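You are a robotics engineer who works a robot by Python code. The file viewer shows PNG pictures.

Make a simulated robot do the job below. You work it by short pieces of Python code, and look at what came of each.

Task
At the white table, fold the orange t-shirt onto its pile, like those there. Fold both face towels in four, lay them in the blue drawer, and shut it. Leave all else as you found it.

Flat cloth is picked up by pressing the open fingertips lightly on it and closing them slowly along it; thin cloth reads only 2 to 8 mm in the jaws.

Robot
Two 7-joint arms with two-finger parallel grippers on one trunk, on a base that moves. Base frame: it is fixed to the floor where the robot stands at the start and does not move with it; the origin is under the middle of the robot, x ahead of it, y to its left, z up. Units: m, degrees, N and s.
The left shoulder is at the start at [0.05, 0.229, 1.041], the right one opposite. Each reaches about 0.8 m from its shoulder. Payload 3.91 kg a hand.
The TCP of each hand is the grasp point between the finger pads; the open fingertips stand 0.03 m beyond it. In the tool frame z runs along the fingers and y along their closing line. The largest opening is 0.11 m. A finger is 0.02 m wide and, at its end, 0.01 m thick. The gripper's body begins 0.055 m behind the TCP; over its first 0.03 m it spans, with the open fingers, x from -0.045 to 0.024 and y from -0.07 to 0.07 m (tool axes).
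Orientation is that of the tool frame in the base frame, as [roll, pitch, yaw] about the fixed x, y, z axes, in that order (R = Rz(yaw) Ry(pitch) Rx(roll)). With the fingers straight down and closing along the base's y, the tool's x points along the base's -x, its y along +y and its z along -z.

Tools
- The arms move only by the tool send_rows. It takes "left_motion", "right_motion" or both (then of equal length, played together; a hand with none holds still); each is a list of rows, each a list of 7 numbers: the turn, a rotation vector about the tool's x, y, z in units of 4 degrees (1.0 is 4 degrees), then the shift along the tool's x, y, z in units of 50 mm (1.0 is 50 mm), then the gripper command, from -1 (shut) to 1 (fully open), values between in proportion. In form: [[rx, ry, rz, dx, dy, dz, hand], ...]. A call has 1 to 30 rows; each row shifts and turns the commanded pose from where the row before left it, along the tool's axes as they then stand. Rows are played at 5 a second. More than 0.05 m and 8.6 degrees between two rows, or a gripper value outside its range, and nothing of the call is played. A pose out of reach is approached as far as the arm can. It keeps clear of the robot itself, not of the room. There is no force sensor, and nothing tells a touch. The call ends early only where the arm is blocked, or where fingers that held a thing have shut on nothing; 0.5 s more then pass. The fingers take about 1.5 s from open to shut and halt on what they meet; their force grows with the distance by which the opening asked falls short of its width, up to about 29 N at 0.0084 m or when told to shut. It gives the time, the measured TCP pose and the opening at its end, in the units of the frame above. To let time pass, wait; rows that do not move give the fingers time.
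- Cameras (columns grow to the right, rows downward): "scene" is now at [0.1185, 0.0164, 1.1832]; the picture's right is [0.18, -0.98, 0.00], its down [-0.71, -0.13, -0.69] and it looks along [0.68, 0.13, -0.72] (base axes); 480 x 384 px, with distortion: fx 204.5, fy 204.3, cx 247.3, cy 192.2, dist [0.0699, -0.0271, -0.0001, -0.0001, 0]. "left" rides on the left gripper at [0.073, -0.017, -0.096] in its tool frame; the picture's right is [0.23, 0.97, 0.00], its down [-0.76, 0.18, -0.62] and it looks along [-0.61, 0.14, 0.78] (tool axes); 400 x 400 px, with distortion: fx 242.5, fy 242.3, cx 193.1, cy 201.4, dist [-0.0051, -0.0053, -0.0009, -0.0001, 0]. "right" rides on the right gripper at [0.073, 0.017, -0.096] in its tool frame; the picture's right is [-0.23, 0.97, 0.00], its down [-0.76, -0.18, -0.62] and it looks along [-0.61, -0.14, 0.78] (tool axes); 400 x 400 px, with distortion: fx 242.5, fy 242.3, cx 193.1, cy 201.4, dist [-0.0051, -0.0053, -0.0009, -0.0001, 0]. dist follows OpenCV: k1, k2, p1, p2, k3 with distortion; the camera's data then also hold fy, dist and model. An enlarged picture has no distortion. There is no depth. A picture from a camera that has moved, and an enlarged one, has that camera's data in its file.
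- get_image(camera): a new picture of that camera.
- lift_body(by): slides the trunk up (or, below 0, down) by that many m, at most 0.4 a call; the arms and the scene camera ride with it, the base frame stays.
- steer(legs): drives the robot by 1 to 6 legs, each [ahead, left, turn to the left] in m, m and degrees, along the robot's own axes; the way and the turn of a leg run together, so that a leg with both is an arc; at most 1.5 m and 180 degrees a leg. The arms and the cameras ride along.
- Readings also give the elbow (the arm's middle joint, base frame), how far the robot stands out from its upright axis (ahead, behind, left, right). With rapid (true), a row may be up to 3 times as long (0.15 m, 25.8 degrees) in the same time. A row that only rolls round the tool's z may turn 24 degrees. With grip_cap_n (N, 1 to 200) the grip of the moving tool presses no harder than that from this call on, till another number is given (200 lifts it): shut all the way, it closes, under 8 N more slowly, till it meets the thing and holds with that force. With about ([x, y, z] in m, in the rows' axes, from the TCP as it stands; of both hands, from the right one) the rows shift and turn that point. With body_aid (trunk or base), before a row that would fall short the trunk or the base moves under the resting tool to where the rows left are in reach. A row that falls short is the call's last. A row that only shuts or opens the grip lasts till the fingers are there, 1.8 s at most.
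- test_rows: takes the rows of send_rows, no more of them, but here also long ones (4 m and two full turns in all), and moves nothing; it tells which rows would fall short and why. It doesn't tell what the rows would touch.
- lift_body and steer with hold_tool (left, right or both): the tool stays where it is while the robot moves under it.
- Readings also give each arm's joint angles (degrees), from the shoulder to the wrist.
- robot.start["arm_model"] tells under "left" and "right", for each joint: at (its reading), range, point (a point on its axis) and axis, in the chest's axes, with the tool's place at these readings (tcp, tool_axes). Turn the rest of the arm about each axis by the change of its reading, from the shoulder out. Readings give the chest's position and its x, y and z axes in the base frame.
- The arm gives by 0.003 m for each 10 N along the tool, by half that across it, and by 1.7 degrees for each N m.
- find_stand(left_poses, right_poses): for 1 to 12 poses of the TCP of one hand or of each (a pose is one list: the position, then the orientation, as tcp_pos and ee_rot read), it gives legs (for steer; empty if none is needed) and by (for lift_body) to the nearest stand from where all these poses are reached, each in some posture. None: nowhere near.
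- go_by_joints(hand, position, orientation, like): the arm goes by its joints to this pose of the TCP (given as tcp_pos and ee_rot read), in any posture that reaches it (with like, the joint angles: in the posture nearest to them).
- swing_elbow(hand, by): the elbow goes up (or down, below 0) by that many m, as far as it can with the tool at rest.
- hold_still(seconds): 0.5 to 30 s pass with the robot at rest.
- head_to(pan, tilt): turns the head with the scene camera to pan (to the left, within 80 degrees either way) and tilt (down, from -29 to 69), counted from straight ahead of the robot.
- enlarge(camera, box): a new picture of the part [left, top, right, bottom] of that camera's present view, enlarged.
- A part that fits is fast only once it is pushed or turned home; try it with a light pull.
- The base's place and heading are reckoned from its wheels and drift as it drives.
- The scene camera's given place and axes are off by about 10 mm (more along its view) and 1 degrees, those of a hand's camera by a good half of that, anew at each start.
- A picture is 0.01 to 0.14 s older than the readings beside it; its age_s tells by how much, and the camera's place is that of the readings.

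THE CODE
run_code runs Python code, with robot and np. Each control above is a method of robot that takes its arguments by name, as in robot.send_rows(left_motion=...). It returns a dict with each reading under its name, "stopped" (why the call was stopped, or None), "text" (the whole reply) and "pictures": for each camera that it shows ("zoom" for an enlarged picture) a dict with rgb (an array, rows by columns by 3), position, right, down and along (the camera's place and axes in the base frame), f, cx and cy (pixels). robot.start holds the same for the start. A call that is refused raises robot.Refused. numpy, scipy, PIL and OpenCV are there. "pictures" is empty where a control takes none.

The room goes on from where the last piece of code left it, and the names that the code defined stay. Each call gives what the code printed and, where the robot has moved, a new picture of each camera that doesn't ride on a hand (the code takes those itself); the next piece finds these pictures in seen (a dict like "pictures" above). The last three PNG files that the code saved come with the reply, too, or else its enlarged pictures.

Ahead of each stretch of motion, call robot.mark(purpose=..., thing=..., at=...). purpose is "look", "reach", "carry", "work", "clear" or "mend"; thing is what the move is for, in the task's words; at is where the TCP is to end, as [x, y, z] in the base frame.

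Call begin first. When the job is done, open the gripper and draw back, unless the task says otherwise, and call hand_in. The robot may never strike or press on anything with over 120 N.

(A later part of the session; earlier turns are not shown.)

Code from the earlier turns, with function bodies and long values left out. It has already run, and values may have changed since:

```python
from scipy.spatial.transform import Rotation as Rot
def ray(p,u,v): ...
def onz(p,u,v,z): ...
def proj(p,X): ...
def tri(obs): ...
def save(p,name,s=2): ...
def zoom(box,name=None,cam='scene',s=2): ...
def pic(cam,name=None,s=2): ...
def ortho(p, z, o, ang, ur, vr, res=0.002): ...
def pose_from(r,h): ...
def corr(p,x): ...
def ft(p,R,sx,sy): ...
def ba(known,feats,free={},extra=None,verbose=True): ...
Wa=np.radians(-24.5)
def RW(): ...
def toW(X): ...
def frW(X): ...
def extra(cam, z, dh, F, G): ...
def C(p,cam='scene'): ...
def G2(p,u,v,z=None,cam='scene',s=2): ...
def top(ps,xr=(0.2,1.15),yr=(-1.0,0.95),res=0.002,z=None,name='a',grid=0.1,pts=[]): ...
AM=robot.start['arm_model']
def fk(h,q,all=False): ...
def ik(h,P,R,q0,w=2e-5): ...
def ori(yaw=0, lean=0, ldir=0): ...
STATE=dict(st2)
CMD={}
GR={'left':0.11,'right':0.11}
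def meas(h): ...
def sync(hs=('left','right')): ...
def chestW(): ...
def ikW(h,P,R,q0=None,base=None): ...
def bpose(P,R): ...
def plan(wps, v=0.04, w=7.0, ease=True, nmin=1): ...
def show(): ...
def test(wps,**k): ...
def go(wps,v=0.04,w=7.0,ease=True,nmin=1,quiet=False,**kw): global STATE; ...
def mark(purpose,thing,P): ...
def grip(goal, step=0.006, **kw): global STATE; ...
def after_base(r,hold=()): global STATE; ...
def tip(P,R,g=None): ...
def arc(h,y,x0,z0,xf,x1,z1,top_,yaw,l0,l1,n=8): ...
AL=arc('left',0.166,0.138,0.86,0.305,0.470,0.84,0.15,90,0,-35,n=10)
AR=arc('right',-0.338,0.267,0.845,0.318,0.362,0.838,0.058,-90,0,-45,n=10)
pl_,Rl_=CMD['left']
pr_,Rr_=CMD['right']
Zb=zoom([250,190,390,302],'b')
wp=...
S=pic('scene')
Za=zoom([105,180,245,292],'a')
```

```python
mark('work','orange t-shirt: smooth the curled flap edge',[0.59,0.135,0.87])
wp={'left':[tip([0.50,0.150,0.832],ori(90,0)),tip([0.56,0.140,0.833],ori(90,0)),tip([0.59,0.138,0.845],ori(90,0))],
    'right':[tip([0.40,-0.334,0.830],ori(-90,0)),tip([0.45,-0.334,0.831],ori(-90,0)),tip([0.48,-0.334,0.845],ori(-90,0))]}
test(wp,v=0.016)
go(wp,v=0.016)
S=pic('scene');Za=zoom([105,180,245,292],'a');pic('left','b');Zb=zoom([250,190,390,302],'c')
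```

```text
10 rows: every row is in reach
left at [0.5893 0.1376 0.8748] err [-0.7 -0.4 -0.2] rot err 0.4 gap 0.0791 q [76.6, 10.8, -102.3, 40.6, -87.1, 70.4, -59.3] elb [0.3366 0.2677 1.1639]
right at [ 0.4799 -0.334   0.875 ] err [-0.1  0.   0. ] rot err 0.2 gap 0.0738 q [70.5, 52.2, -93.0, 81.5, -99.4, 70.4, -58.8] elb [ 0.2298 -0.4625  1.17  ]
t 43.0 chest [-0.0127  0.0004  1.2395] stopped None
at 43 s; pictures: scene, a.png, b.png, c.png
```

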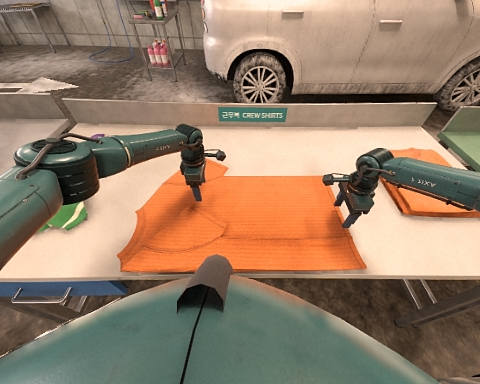

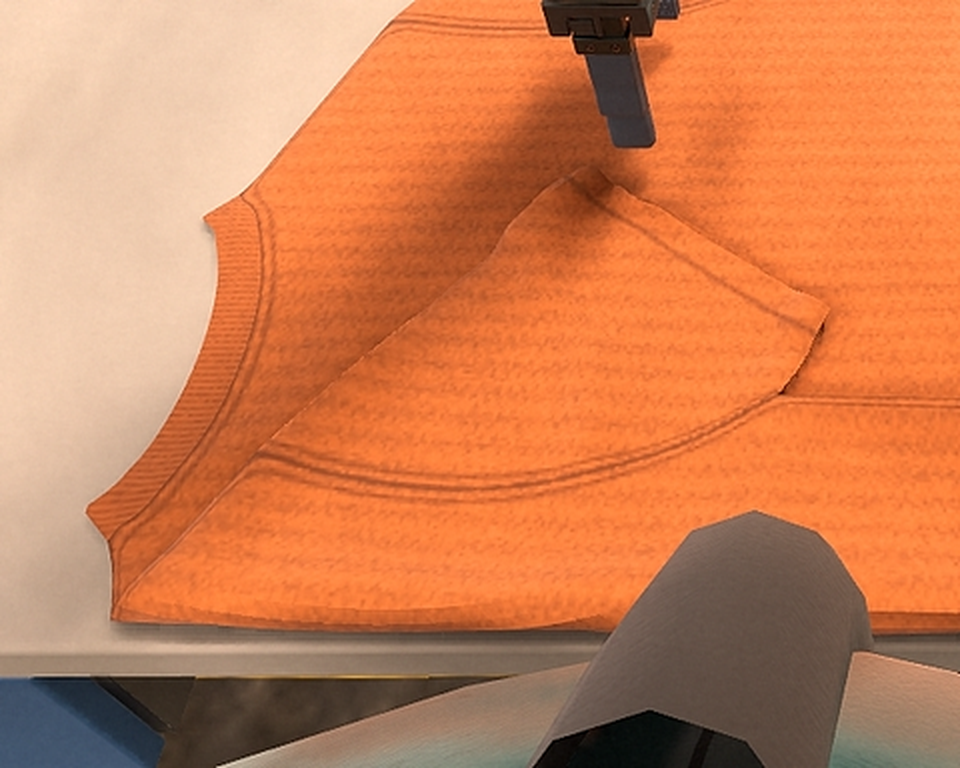

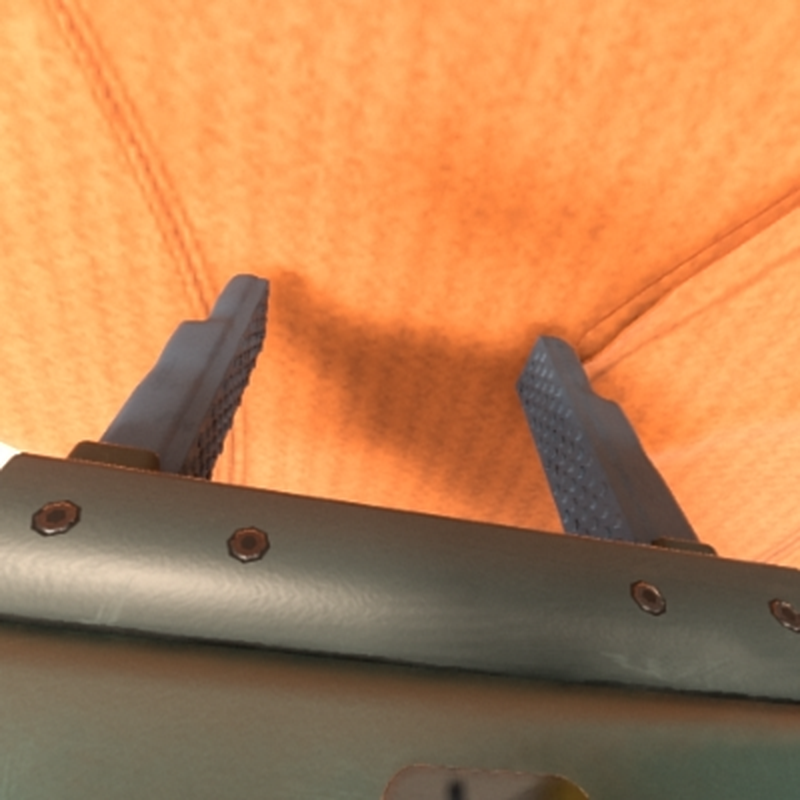

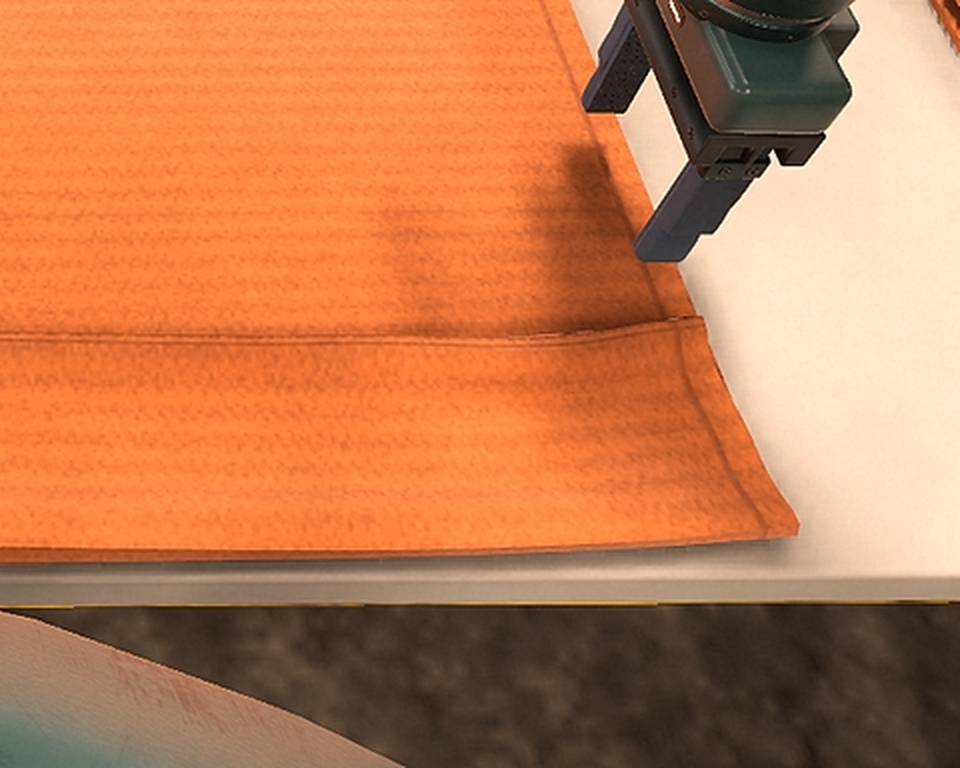

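```python
def base():
    x,y,h=STATE['robot x, y, heading'];p=toW([x,y,0]);return p[0],p[1],h-np.degrees(Wa)
def drive(x,y,hd,hold=None):
    x0,y0,h0=base();d=np.array([x-x0,y-y0]);c,s=np.cos(np.radians(h0)),np.sin(np.radians(h0))
    d=np.array([c*d[0]+s*d[1],-s*d[0]+c*d[1]]);th=np.radians(hd-h0)
    if abs(th)>1e-3: d=np.linalg.solve(np.array([[np.sin(th),-(1-np.cos(th))],[1-np.cos(th),np.sin(th)]])/th,d)
    kw={'hold_tool':hold} if hold else {}
    after_base(robot.steer(legs=[[float(d[0]),float(d[1]),float(hd-h0)]],**kw));print('base',base())
print(ikW('left',[0.778,0.176,0.85],ori(90),base=[0.125,0.0,1.24,-10]),ikW('right',[0.667,-0.333,0.85],ori(-90),base=[0.125,0.0,1.24,-10]))
print(ikW('left',[0.778,0.176,0.85],ori(90),base=[0.13,0.0,1.24,-12]),ikW('right',[0.667,-0.333,0.85],ori(-90),base=[0.13,0.0,1.24,-12]))
mark('reach','orange t-shirt: far sleeve tip and hem corner',[0.778,0.176,0.85])
go({'left':[([0.57,0.22,0.92],ori(97),0.046)],'right':[([0.52,-0.26,0.92],ori(-83),0.046)]},v=0.035)
drive(0.128,0.0,-11)
S=pic('scene','a');_=top([S],res=0.0015,name='c',xr=(0.2,1.1))
```

```text
(array([  73.,   20., -100.,   30.,  -84.,   68.,  -70.]), np.float64(0.0), array([0.509, 0.253, 1.149])) (array([ 70.,  23., -92.,  46., -97.,  71., -76.]), np.float64(0.0), array([ 0.388, -0.383,  1.141]))
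(array([  74.,   27., -101.,   39.,  -85.,   67.,  -65.]), np.float64(0.0), array([0.519, 0.275, 1.156])) (array([ 70.,  20., -92.,  44., -97.,  71., -77.]), np.float64(0.0), array([ 0.387, -0.379,  1.14 ]))
left at [0.5704 0.2198 0.9202] err [ 0.4 -0.2  0.2] rot err 0.3 gap 0.0465 q [82.5, 28.0, -102.5, 59.9, -87.8, 73.0, -50.7] elb [0.3179 0.357  1.198 ]
right at [ 0.52   -0.2602  0.9206] err [ 0.  -0.2  0.6] rot err 0.2 gap 0.0462 q [75.7, 41.5, -91.1, 77.4, -98.2, 77.3, -60.0] elb [ 0.2739 -0.4201  1.1789]
t 44.5 chest [-0.0125  0.0002  1.2395] stopped None
left at [0.7424 0.1039 0.9195] err [0. 0. 0.] rot err 0.0 gap 0.0465 q [82.5, 28.1, -102.6, 60.1, -87.8, 73.0, -50.6] elb [0.5207 0.2855 1.198 ]
right at [ 0.6034 -0.3582  0.9197] err [0. 0. 0.] rot err 0.0 gap 0.0462 q [75.7, 41.5, -91.1, 77.5, -98.3, 77.2, -59.9] elb [ 0.332  -0.4698  1.1781]
t 46.1 chest [ 0.1295 -0.003   1.2395] stopped None
[0.2014, -0.3381, -35.4] [-0.459, 0.044]
base (np.float64(0.12593897025063114), np.float64(-0.00216927919149429), np.float64(-10.899999999999999))
at 46 s; pictures: scene, a.png, c.png
```

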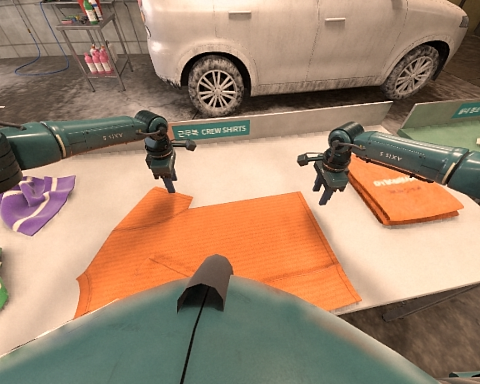

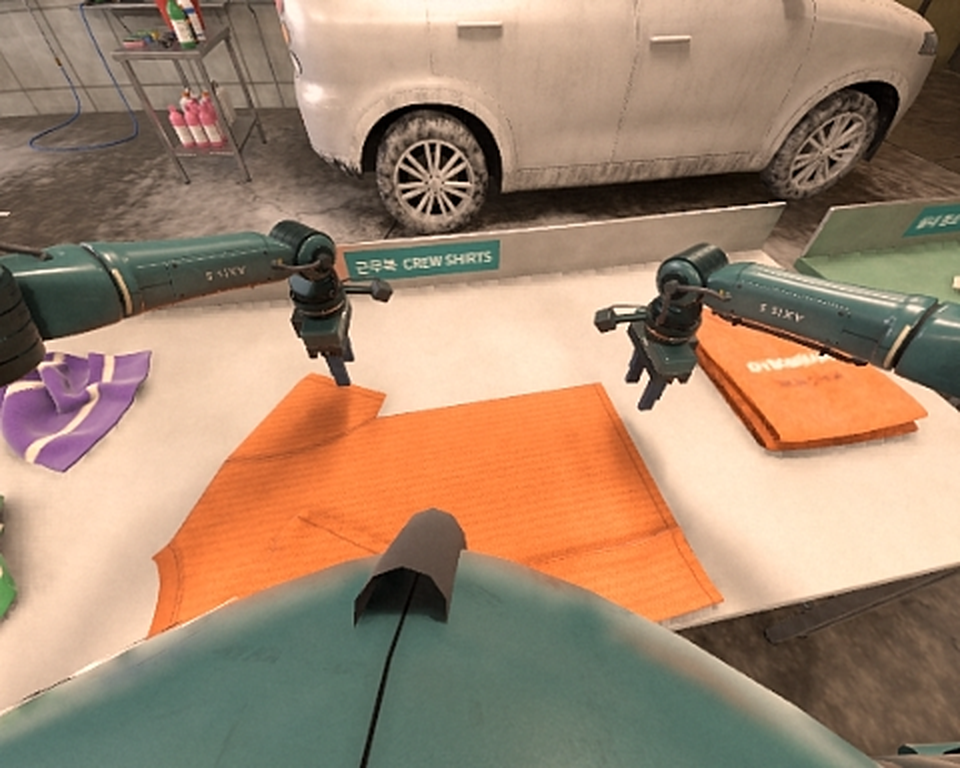

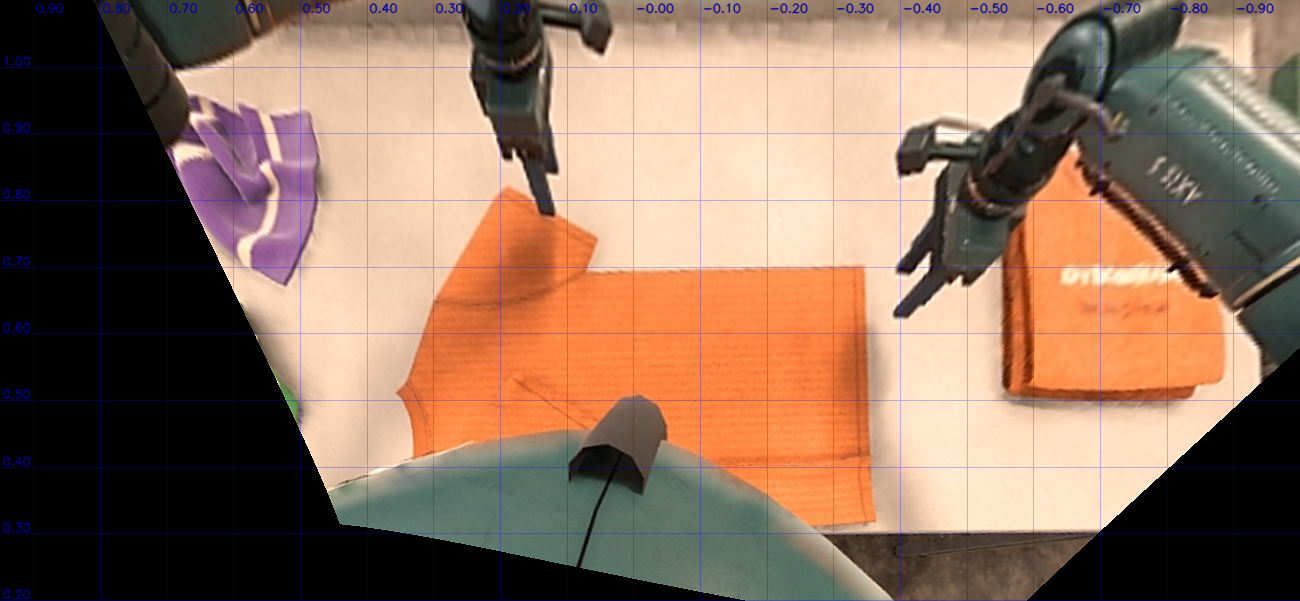

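```python
go({'left':[([0.778,0.176,0.885],ori(90),0.046)],'right':[([0.667,-0.332,0.885],ori(-90),0.046)]},v=0.03)
L=pic('left','b');R=pic('right','c')
_=top([(L,'left')],res=0.0005,name='b',xr=(0.68,0.88),yr=(0.05,0.3),grid=0.02);_=top([(R,'right')],res=0.0005,name='c',xr=(0.57,0.77),yr=(-0.45,-0.2),grid=0.02)
```

```text
left at [0.7777 0.1757 0.8849] err [-0.3 -0.3 -0.1] rot err 0.2 gap 0.0465 q [77.4, 28.2, -100.9, 44.1, -85.7, 70.2, -63.0] elb [0.5168 0.2871 1.174 ]
right at [ 0.6672 -0.3319  0.8857] err [0.2 0.1 0.7] rot err 0.2 gap 0.0462 q [73.5, 24.9, -90.8, 52.4, -97.3, 74.9, -72.5] elb [ 0.3861 -0.4     1.157 ]
t 47.6 chest [ 0.1294 -0.0029  1.2395] stopped None
at 48 s; pictures: scene, b.png, c.png
```

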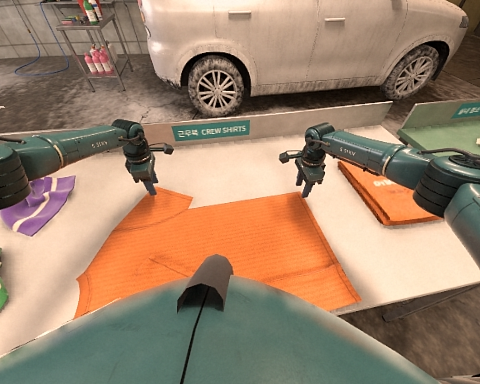

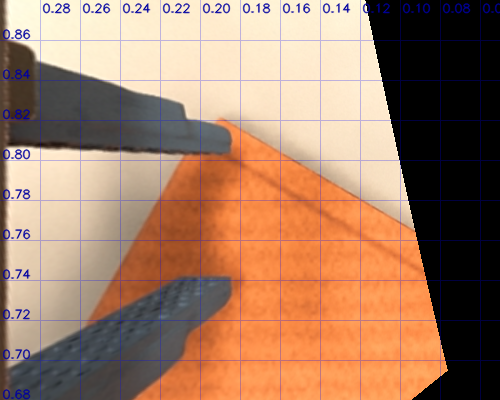

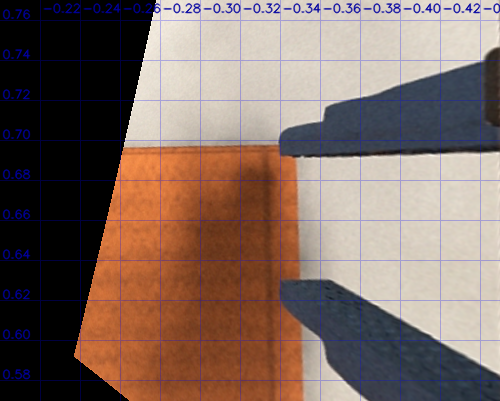

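```python
def press(P,z0,depth=0.002,R=None):
    # P {hand:xy}; go down till each hand is held up by about depth
    z={h:z0[h] if isinstance(z0,dict) else z0 for h in P}
    go({h:[([*P[h],z[h]+0.008],),([*P[h],z[h]],)] for h in P},v=[0.025,0.008],quiet=True)
    for it in range(6):
        e={h:meas(h)[0][2]-CMD[h][0][2] for h in P};print({h:(round(meas(h)[0][2],4),round(e[h],4)) for h in P})
        nz={}
        for h in P:
            if e[h]<0.0011: nz[h]=z[h]-0.0025
            elif e[h]>depth+0.002: nz[h]=meas(h)[0][2]-depth
        if not nz: break
        z.update(nz);go({h:[([*P[h],z[h]],)] for h in nz},v=0.01,ease=False,quiet=True)
def pinch(hs,n=6):
    # slow close; a hair of motion keeps the rows at their 0.2 s
    global STATE
    rows={}
    for h in hs:
        seq=list(np.linspace(GR[h],0.014,n+1)[1:])
        rr=[[0,0,0,0,0,0.002*(1 if i%2==0 else -1),float(s/0.055-1)] for i,s in enumerate(seq)]
        rr.append([0,0,0,0,0,0,-1.0]);rows[h+'_motion']=rr;GR[h]=0.0
    STATE=dict(robot.send_rows(**rows));show()
PL=np.array([0.779,0.182]);PR=np.array([0.662,-0.333])
press({'left':PL,'right':PR},{'left':0.849,'right':0.847})
mark('work','orange t-shirt: pinch far side',[*PL,0.85])
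pinch(['left','right'])
L=pic('left','b');R=pic('right','c');S=pic('scene');_=top([S],res=0.001,name='a',xr=(0.2,0.9),yr=(-0.5,0.5))
```

```text
{'left': (np.float64(0.8511), np.float64(0.0021)), 'right': (np.float64(0.8478), np.float64(0.0008))}
{'left': (np.float64(0.8511), np.float64(0.0021)), 'right': (np.float64(0.8466), np.float64(0.0021))}
left at [0.7792 0.1812 0.851 ] err [ 0.2 -0.8  2. ] rot err 0.3 gap 0.0049 q [73.4, 24.9, -100.3, 36.4, -85.3, 67.4, -67.0] elb [0.5144 0.2705 1.1531]
right at [ 0.6627 -0.3323  0.8465] err [0.7 0.7 2. ] rot err 0.3 gap 0.0046 q [69.8, 22.7, -91.4, 47.7, -98.1, 71.0, -74.1] elb [ 0.3863 -0.3889  1.138 ]
t 57.0 chest [ 0.1286 -0.0028  1.2395] stopped None
at 57 s; pictures: scene, b.png, c.png, a.png
```

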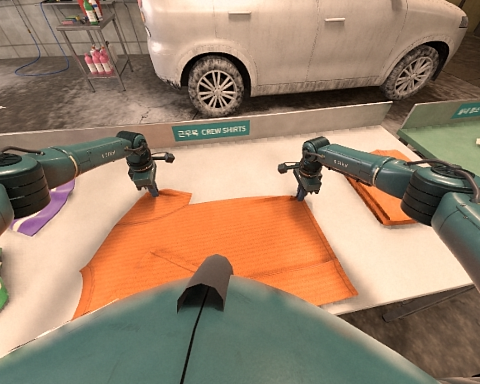

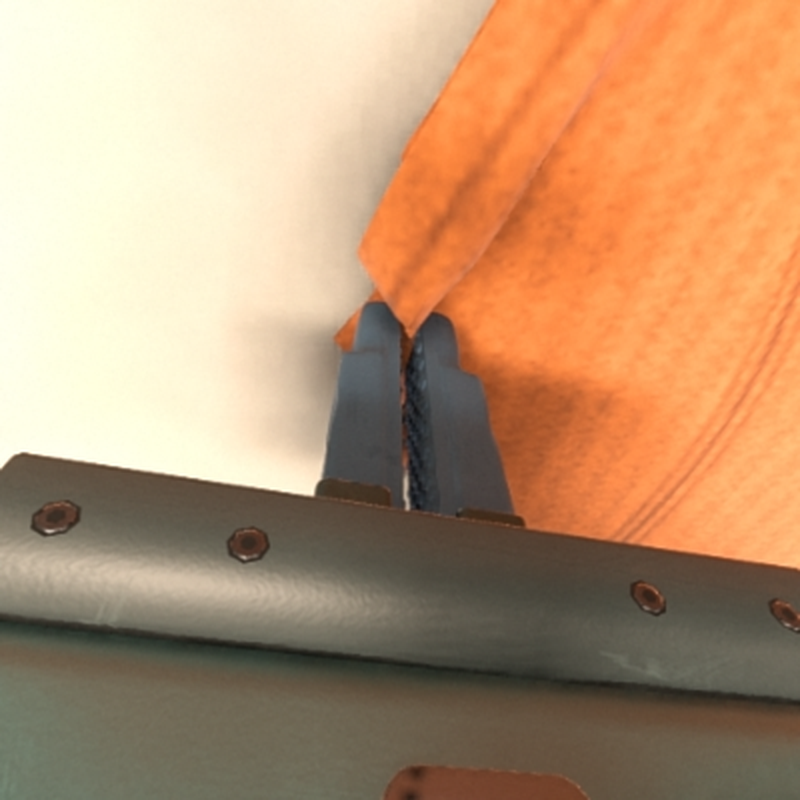

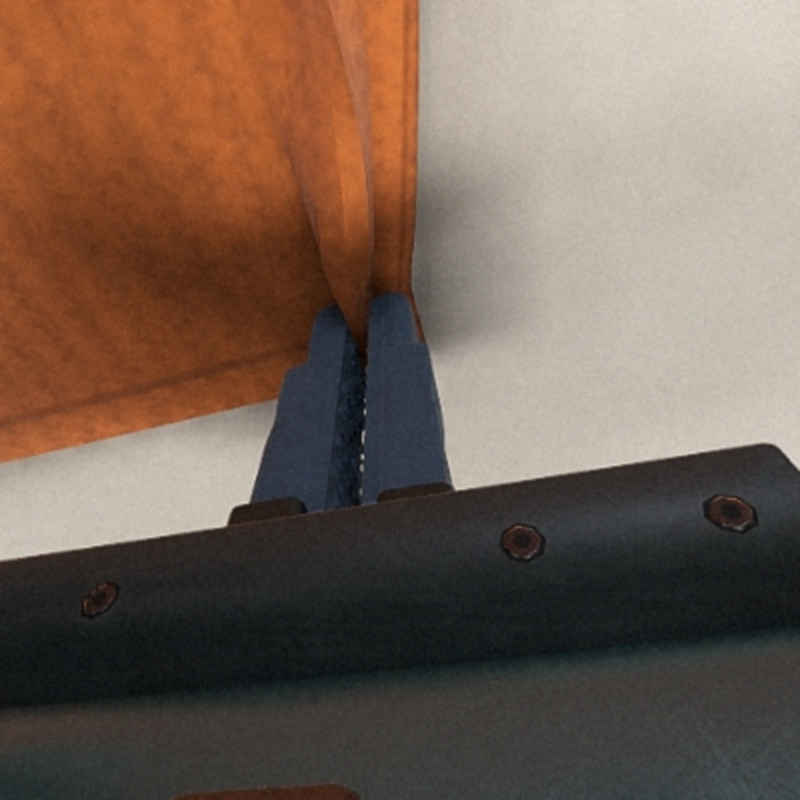

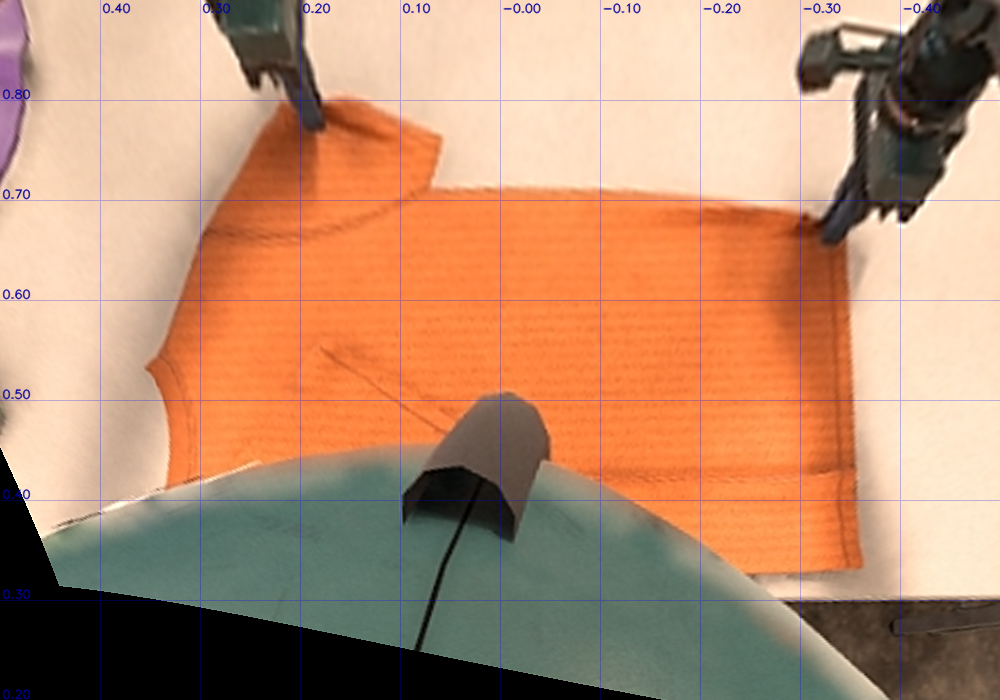

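```python
AL=arc('left',0.178,0.779,0.822,0.597,0.428,0.843,0.155,90,0,38,n=10);AR=arc('right',-0.334,0.662,0.819,0.600,0.534,0.838,0.060,-90,0,45,n=10)
mark('work','orange t-shirt: fold the far side over',AL[-1][0])
print(test({'left':AL[:5],'right':AR[:5]},v=0.022))
go({'left':AL[:5],'right':AR[:5]},v=0.022)
drive(0.02,-0.03,-10,hold='both')
t=test({'left':AL[5:],'right':AR[5:]},v=0.02)
if 'every row' in t: go({'left':AL[5:],'right':AR[5:]},v=0.02)
S=pic('scene','a');_=top([S],res=0.001,name='c',xr=(0.2,0.9),yr=(-0.5,0.5))
```

```text
14 rows: every row is in reach
every row is in reach
left at [0.6    0.1784 1.    ] err [ 0.3  0.4 -0. ] rot err 0.3 gap 0.0046 q [92.8, 64.3, -105.6, 123.6, -114.8, 72.6, -14.8] elb [0.4228 0.4498 1.2418]
right at [ 0.5992 -0.334   0.9046] err [ 0.6 -0.   0.7] rot err 0.2 gap 0.0046 q [70.3, 50.2, -92.6, 97.1, -121.6, 57.5, -44.7] elb [ 0.2893 -0.4967  1.1669]
t 60.3 chest [ 0.1296 -0.0029  1.2399] stopped None
left at [0.5997 0.1764 0.9998] err [0. 0. 0.] rot err 0.0 gap 0.0046 q [92.6, 56.1, -104.4, 98.1, -106.5, 66.6, -32.9] elb [0.3424 0.3954 1.2438]
right at [ 0.5977 -0.3349  0.9039] err [0. 0. 0.] rot err 0.0 gap 0.0046 q [72.1, 32.1, -89.9, 69.6, -114.1, 56.7, -55.8] elb [ 0.26   -0.4566  1.1561]
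t 63.5 chest [ 0.0224 -0.0301  1.24  ] stopped None
[0.0949, -0.316, -34.8] [-0.46, 0.043]
base (np.float64(0.01986337423957639), np.float64(-0.026223965448012133), np.float64(-10.299999999999997))
15 rows: left hand would fall short: row 13, 14, 15 (row 13: joint 5 at its end (1 is at the shoulder); short by 0.019 m and 2.0 degrees; another posture of the arm reaches the last pose; with body_aid the robot looks for a place from which the rows are in reach)
at 65 s; pictures: scene, a.png, c.png
```

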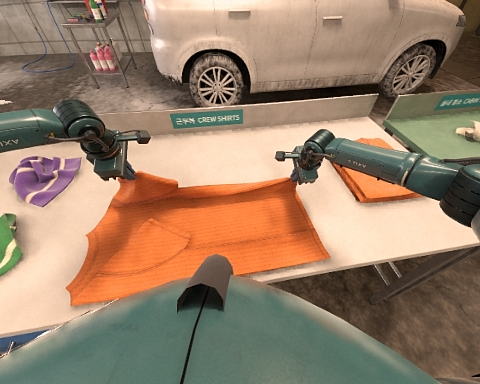

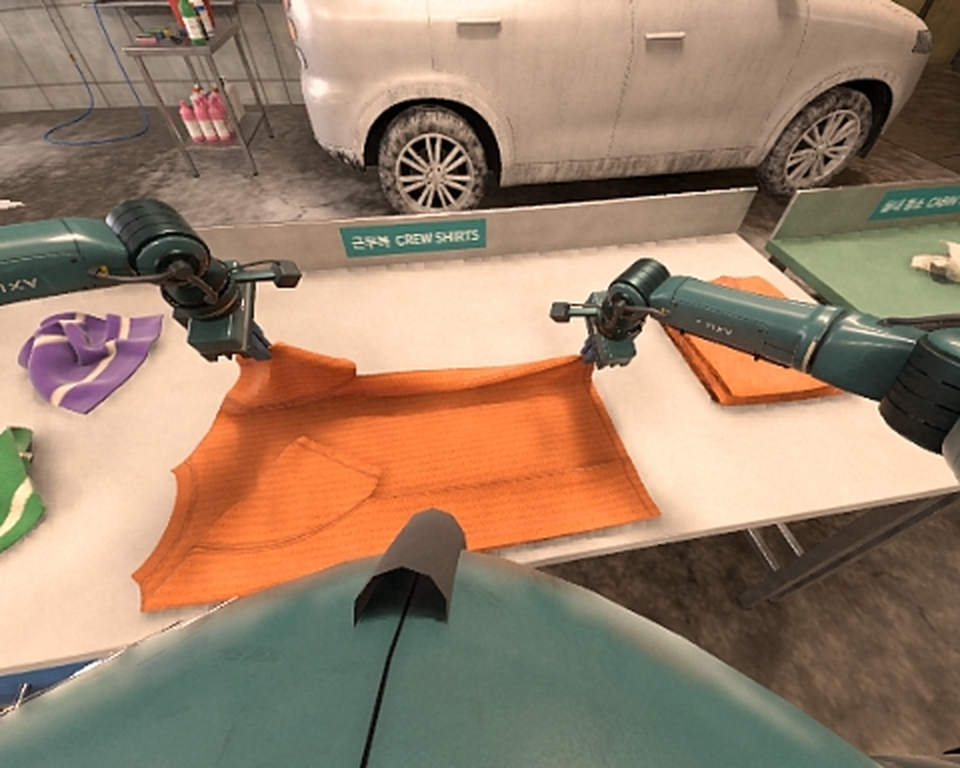

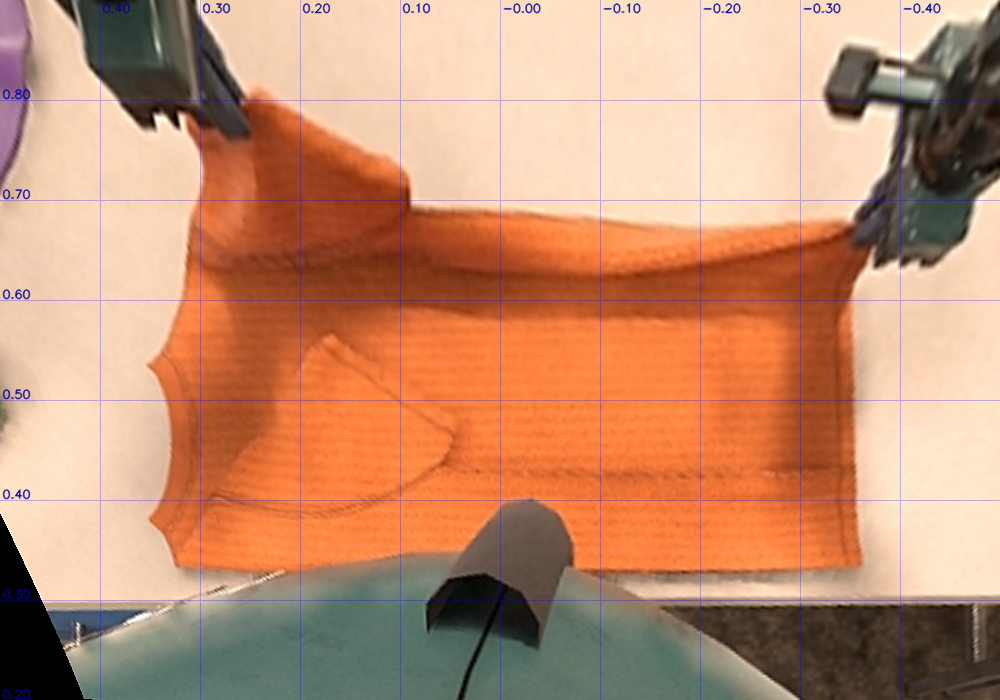

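```python
for lL in (32,28,24,20):
    AL2=[tip(p+0.03*R[:,2],ori(90,19+(lL-19)*(i+1)/5)) for i,(p,R,g) in enumerate(AL[5:])]
    t=test({'left':AL2,'right':AR[5:]},v=0.02)
    if 'every row' in t: break
if 'every row' in t: go({'left':AL2,'right':AR[5:]},v=0.02)
S=pic('scene','a');_=top([S],res=0.001,name='c',xr=(0.2,0.9),yr=(-0.5,0.5));pic('right','b')
```

```text
14 rows: left hand would fall short: row 14 (row 14: joint 5 at its end (1 is at the shoulder); short by 0.01 m and 1.0 degrees; another posture of the arm reaches the last pose; with body_aid the robot looks for a place from which the rows are in reach)
14 rows: every row is in reach
left at [0.4131 0.1776 0.8691] err [-0.8 -0.4 -0.4] rot err 0.4 gap 0.0046 q [69.7, 67.0, -116.5, 130.2, -160.1, 64.0, 9.4] elb [0.2853 0.4377 1.183 ]
right at [ 0.5124 -0.3336  0.8599] err [-0.4  0.4  0.7] rot err 0.1 gap 0.0046 q [52.0, 48.7, -85.6, 98.0, -163.9, 43.6, -20.6] elb [ 0.1631 -0.5114  1.1061]
t 71.2 chest [ 0.022  -0.0302  1.2396] stopped None
at 72 s; pictures: scene, a.png, c.png, b.png
```

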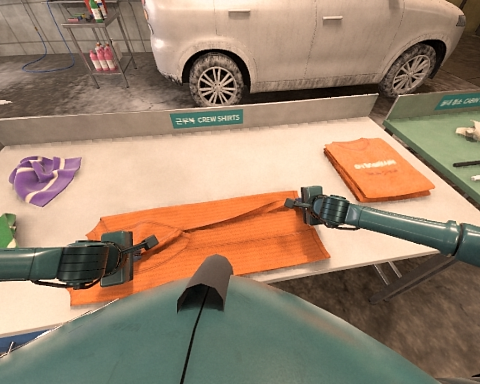

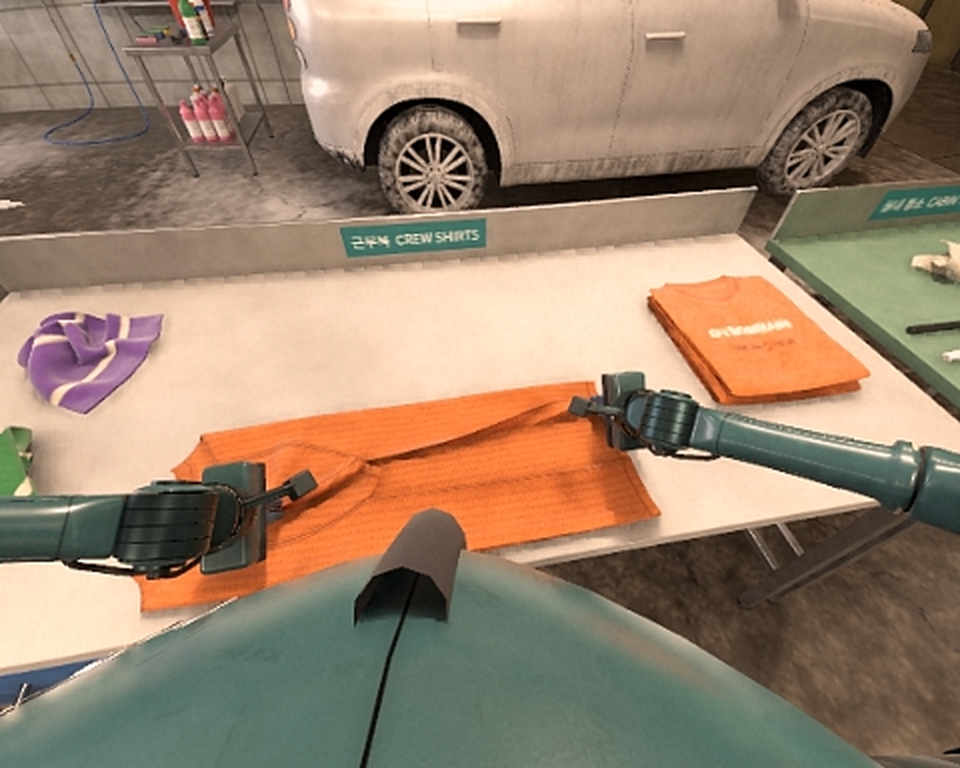

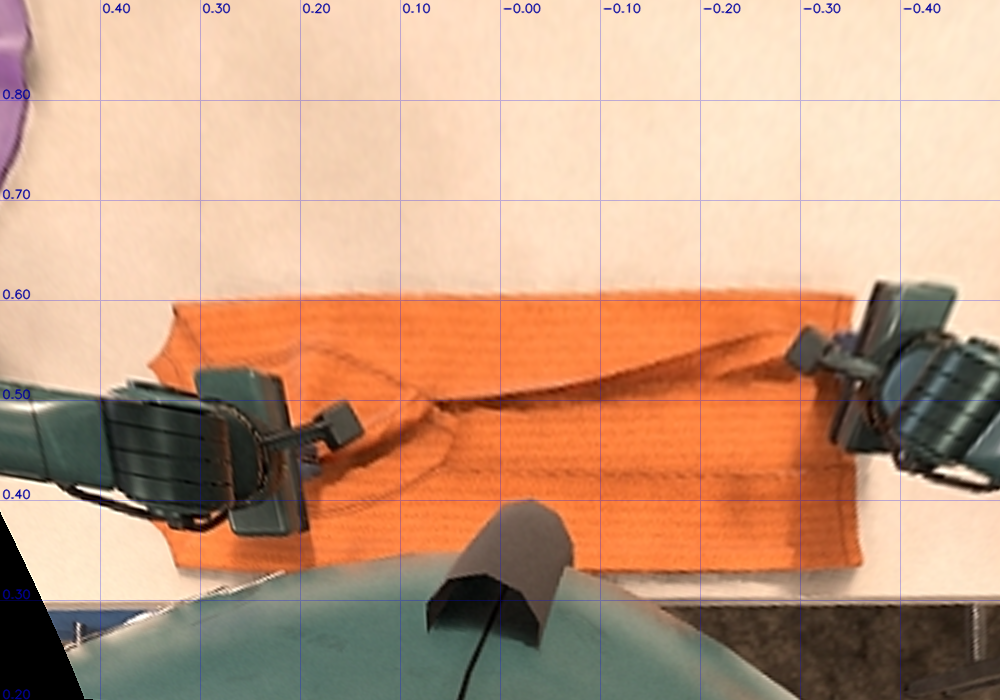

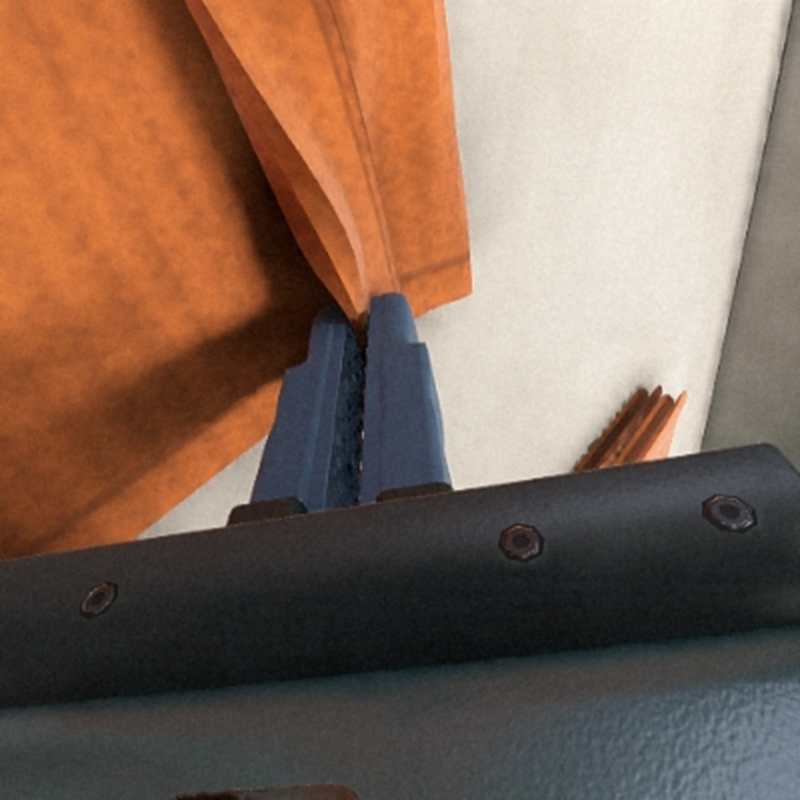

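```python
def fing(P,R,g,d):
    # pose that puts the inner tip of the finger on side d (a W direction) at P
    yv=R[:,1]*np.sign(R[:,1]@np.array(d,float));return (np.array(P,float)-yv*g/2-0.03*R[:,2],R,g)
pl_,Rl_=CMD['left'];pr_,Rr_=CMD['right']
mark('work','orange t-shirt: let go and smooth the flap edge',[0.32,0.14,0.88])
wp={'left':[(pl_+[-0.002,0,0.004],None,0.04),fing([0.468,0.174,0.860],ori(90,8),0.075,[1,0,0]),fing([0.474,0.170,0.836],ori(90,-8),0.078,[1,0,0]),fing([0.43,0.158,0.836],ori(90,-10),0.075,[1,0,0]),fing([0.372,0.150,0.837],ori(90,-10),0.07,[1,0,0]),fing([0.345,0.148,0.86],ori(90,-10),0.06,[1,0,0])],
    'right':[(pr_+[-0.002,0,0.004],None,0.04),fing([0.568,-0.333,0.858],ori(-90,14),0.068,[1,0,0]),fing([0.574,-0.332,0.832],ori(-90,-6),0.072,[1,0,0]),fing([0.535,-0.332,0.830],ori(-90,-10),0.07,[1,0,0]),fing([0.488,-0.332,0.831],ori(-90,-10),0.065,[1,0,0]),fing([0.465,-0.332,0.86],ori(-90,-10),0.06,[1,0,0])]}
t=test(wp,v=0.015,w=6)
if 'every row' in t: go(wp,v=0.015,w=6)
S=pic('scene','a');Za=zoom([60,190,220,318],'b');Zb=zoom([220,170,360,282],'c')
```

```text
21 rows: every row is in reach
left at [0.3197 0.1481 0.8949] err [-1.   0.1  0.1] rot err 0.1 gap 0.0592 q [80.0, 62.4, -115.7, 130.9, -107.1, 69.1, -8.6] elb [0.3121 0.4198 1.2028]
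right at [ 0.44   -0.3323  0.8953] err [-0.6 -0.3  0.5] rot err 0.0 gap 0.0605 q [70.1, 40.6, -89.2, 85.7, -98.4, 85.0, -54.5] elb [ 0.2278 -0.4896  1.1552]
t 76.3 chest [ 0.022  -0.0303  1.2394] stopped None
at 76 s; pictures: scene, a.png, b.png, c.png
```

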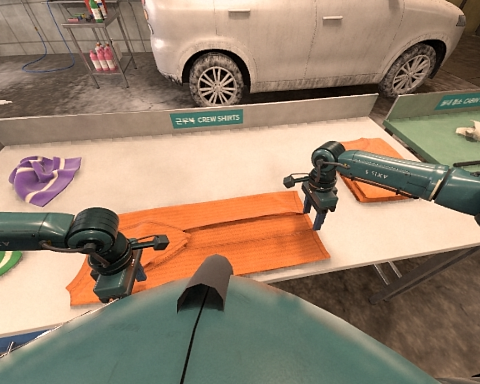

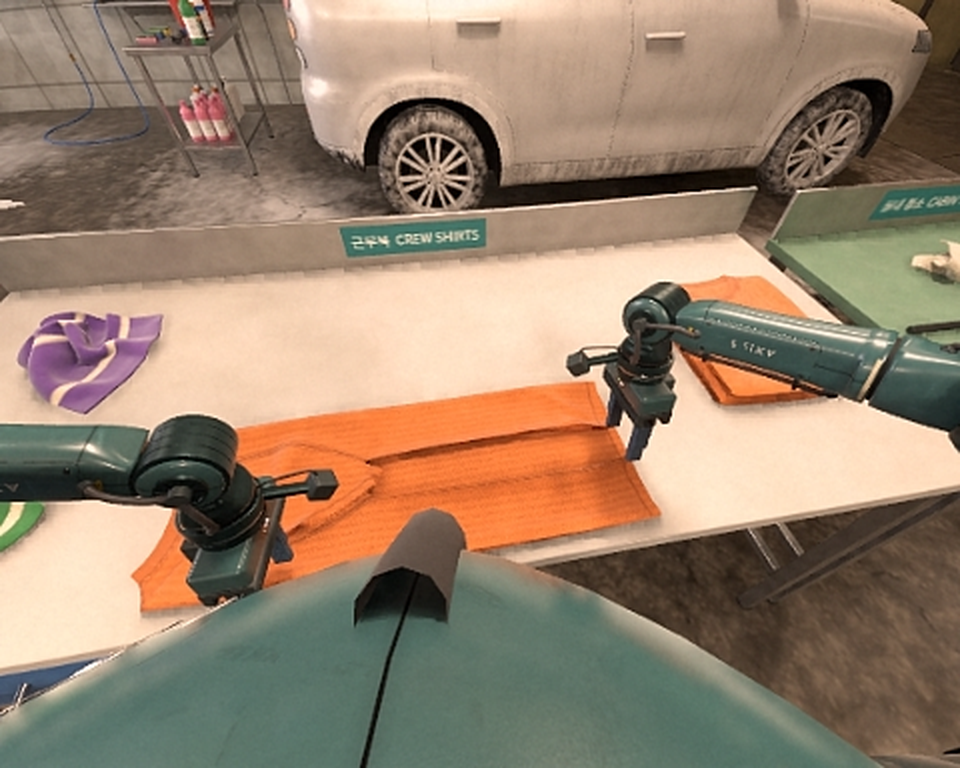

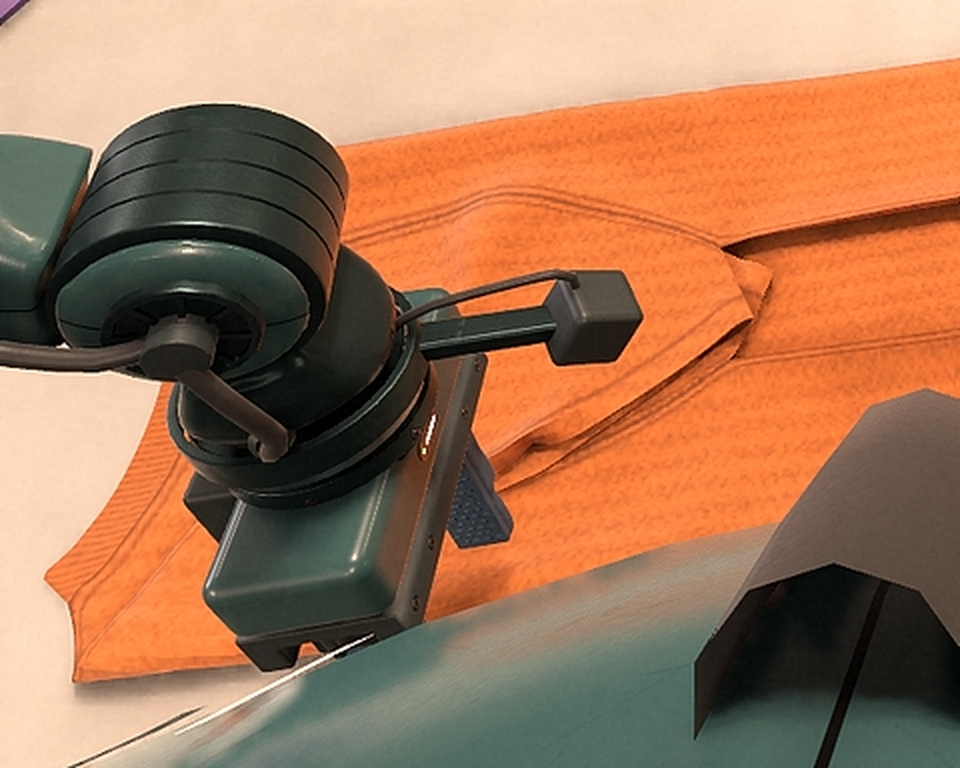

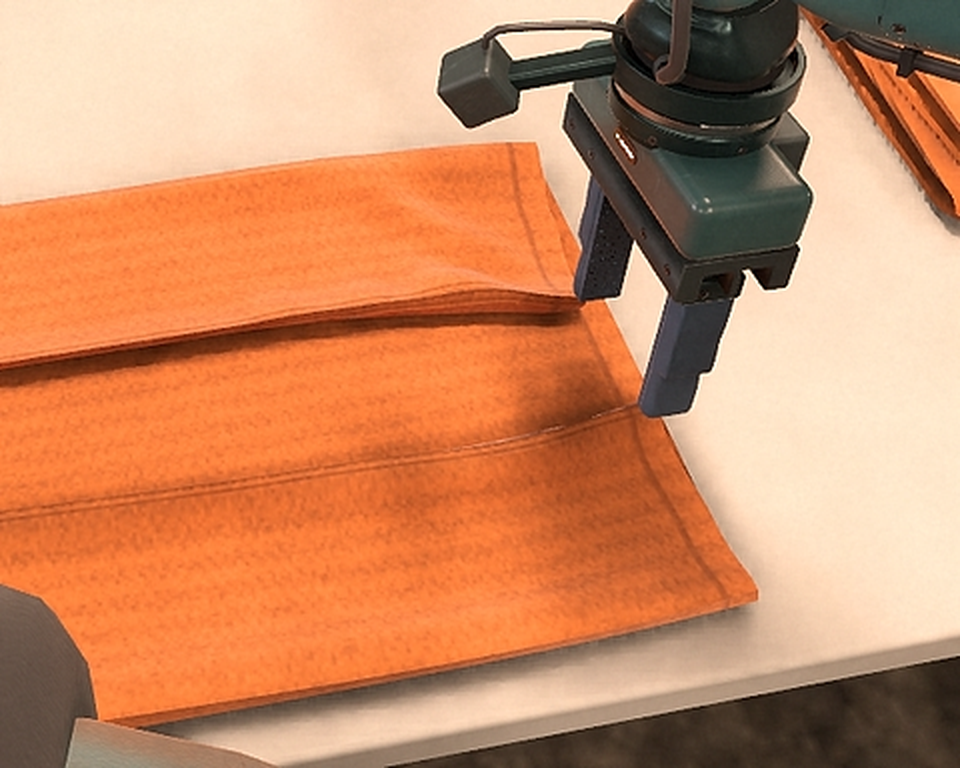

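```python
B1=[0.05,-0.07,1.24,-35];B2=[0.05,0.26,1.24,-35]
qL=[80,45,-105,95,-100,70,-100];qR=[72,50,-95,90,-100,70,0]
for nm,B,y,z,ln in [('hem',B1,-0.315,0.85,0),('up',B1,-0.17,1.04,15),('land',B2,0.29,0.87,35),('end',B2,0.0,0.85,0)]:
    print(nm,ikW('left',[0.58,y,z],ori(0,ln,-90),qL,B),ikW('right',[0.348,y,z],ori(-180,ln,-90),qR,B))
def rel2now(P,R,B):
    # pose wanted at stand B, expressed for the present stand
    x0,y0,h0=base();A=Rot.from_euler('z',h0-B[3],degrees=True).as_matrix()
    return A@(np.array(P)-[B[0],B[1],0])+[x0,y0,0],A@R
TL=rel2now([0.58,-0.315,0.92],ori(0),B1);TR=rel2now([0.348,-0.315,0.92],ori(-180),B1);print(TL[0],TR[0])
wp={'left':[([0.42,0.08,0.93],ori(60),0.05),(*TL,0.046)],'right':[([0.43,-0.24,0.92],ori(-125),0.05),(*TR,0.046)]}
test(wp)
```

```text
hem (array([  73.,   10., -100.,   47.,  -94.,   69., -106.]), np.float64(0.0), array([ 0.483, -0.051,  1.147])) (array([  65.,   20.,  -97.,   96., -116.,   78.,   46.]), np.float64(0.0), array([ 0.131, -0.511,  1.111]))
up (array([ 91.,  54., -94., 102., -88.,  72., -98.]), np.float64(0.0), array([0.521, 0.173, 1.241])) (array([ 91.,  -9., -93., 100., -94., 101.,  74.]), np.float64(0.0), array([ 0.247, -0.404,  1.242]))
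land (array([  63.,   76., -100.,  101.,  -74.,   28., -139.]), np.float64(0.0), array([0.459, 0.615, 1.195])) (array([  36.,  -22.,  -94.,   79., -160.,  114.,   58.]), np.float64(0.0639), array([0.171, 0.06 , 1.013]))
end (array([  73.,    6.,  -99.,   41.,  -93.,   70., -109.]), np.float64(0.0), array([0.472, 0.26 , 1.144])) (array([  65.,   21.,  -97.,   96., -115.,   77.,   44.]), np.float64(0.0), array([ 0.125, -0.187,  1.115]))
[ 0.6036 -0.0273  0.92  ] [ 0.3928 -0.1242  0.92  ]
13 rows: every row is in reach
at 76 s; pictures: scene
```

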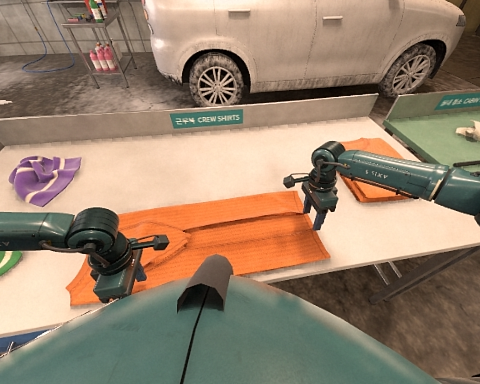

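```python
def marg(h,P,R,B,q0):
    q,e,el=ikW(h,P,R,q0,B);rg=np.array(AM[h]['range'])
    return (-round(e*1000) if e>0.001 else round(min(np.min(q-rg[:,0]),np.min(rg[:,1]-q)))),q
for hd in (-5,-15,-25):
    for by in (-0.1,-0.15,-0.2):
        B=[0.05,by,1.24,hd]
        print('hem',hd,by,[ (marg('left',[0.58,y,z],ori(0,ln,-90),B,qL)[0],marg('right',[0.348,y,z],ori(-180,ln,-90),B,qR)[0]) for y,z,ln in [(-0.315,0.85,0),(-0.24,1.0,12)]])
    for by in (0.28,0.33,0.38):
        B=[0.05,by,1.24,hd]
        print('land',hd,by,[ (marg('left',[0.58,y,z],ori(0,ln,-90),B,qL)[0],marg('right',[0.348,y,z],ori(-180,ln,-90),B,qR)[0]) for y,z,ln in [(0.29,0.87,20),(0.295,0.87,30),(0.37,0.87,-8)]])
```

```text
hem -5 -0.1 [(-49, 23), (19, 16)]
hem -5 -0.15 [(-21, 24), (29, 16)]
hem -5 -0.2 [(5, 27), (38, 16)]
land -5 0.28 [(42, 11), (33, 5), (41, 23)]
land -5 0.33 [(38, 11), (37, 5), (35, 30)]
land -5 0.38 [(29, 11), (34, 4), (26, 32)]
hem -15 -0.1 [(-15, 31), (36, 16)]
hem -15 -0.15 [(13, 32), (42, 16)]
hem -15 -0.2 [(27, 30), (43, 16)]
land -15 0.28 [(50, 11), (40, 4), (40, 14)]
land -15 0.33 [(50, 12), (45, 5), (41, 23)]
land -15 0.38 [(45, 12), (48, 5), (39, 32)]
hem -25 -0.1 [(21, 36), (43, 16)]
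hem -25 -0.15 [(33, 33), (44, 16)]
hem -25 -0.2 [(43, 31), (44, 15)]
land -25 0.28 [(47, 2), (44, -17), (38, 5)]
land -25 0.33 [(48, 11), (51, 4), (39, 14)]
land -25 0.38 [(49, 13), (52, 6), (41, 23)]
at 76 s; pictures: none, as the robot has not moved
```

```python
B1=[0.05,-0.15,1.24,-18]
TL=rel2now([0.58,-0.305,0.91],ori(0),B1);TR=rel2now([0.348,-0.305,0.91],ori(-180),B1);print(TL[0],TR[0])
wp={'left':[([0.46,0.08,0.925],ori(55),0.05),(*TL,0.046)],'right':[([0.40,-0.26,0.915],ori(-125),0.05),(*TR,0.046)]}
t=test(wp)
if 'every row' in t:
    mark('reach','orange t-shirt: hem corners',[0.58,-0.315,0.85])
    go(wp);drive(*B1[:2],B1[3])
S=pic('scene','a');L=pic('left');R=pic('right')
_=top([(L,'left')],res=0.0005,name='b',xr=(0.45,0.7),yr=(-0.42,-0.2),grid=0.02);_=top([(R,'right')],res=0.0005,name='c',xr=(0.26,0.5),yr=(-0.42,-0.2),grid=0.02)
```

```text
[ 0.5657 -0.1088  0.91  ] [ 0.3358 -0.1398  0.91  ]
14 rows: every row is in reach
left at [ 0.5654 -0.1089  0.9101] err [-0.3 -0.2  0.1] rot err 0.3 gap 0.0462 q [81.0, 4.2, -103.8, 54.9, -88.9, 73.2, -110.4] elb [0.4136 0.1346 1.1869]
right at [ 0.3352 -0.1396  0.9106] err [-0.7  0.3  0.6] rot err 0.2 gap 0.0458 q [60.2, 26.8, -86.9, 115.9, -118.6, 92.1, 70.1] elb [ 0.2539 -0.4285  1.1   ]
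t 79.6 chest [ 0.022  -0.0303  1.2408] stopped None
left at [ 0.5813 -0.3041  0.91  ] err [0. 0. 0.] rot err 0.0 gap 0.0462 q [81.0, 4.2, -103.8, 55.1, -89.0, 73.1, -110.1] elb [ 0.4633 -0.0417  1.1871]
right at [ 0.3491 -0.3032  0.9105] err [0. 0. 0.] rot err 0.0 gap 0.0458 q [60.2, 26.8, -86.9, 116.0, -118.6, 92.1, 70.0] elb [ 0.229  -0.5793  1.1   ]
t 81.5 chest [ 0.0536 -0.1531  1.2407] stopped None
[0.0739, -0.4414, -42.3] [-0.461, 0.042]
base (np.float64(0.052756720180261354), np.float64(-0.1490416669117117), np.float64(-17.799999999999997))
at 82 s; pictures: scene, a.png, b.png, c.png
```

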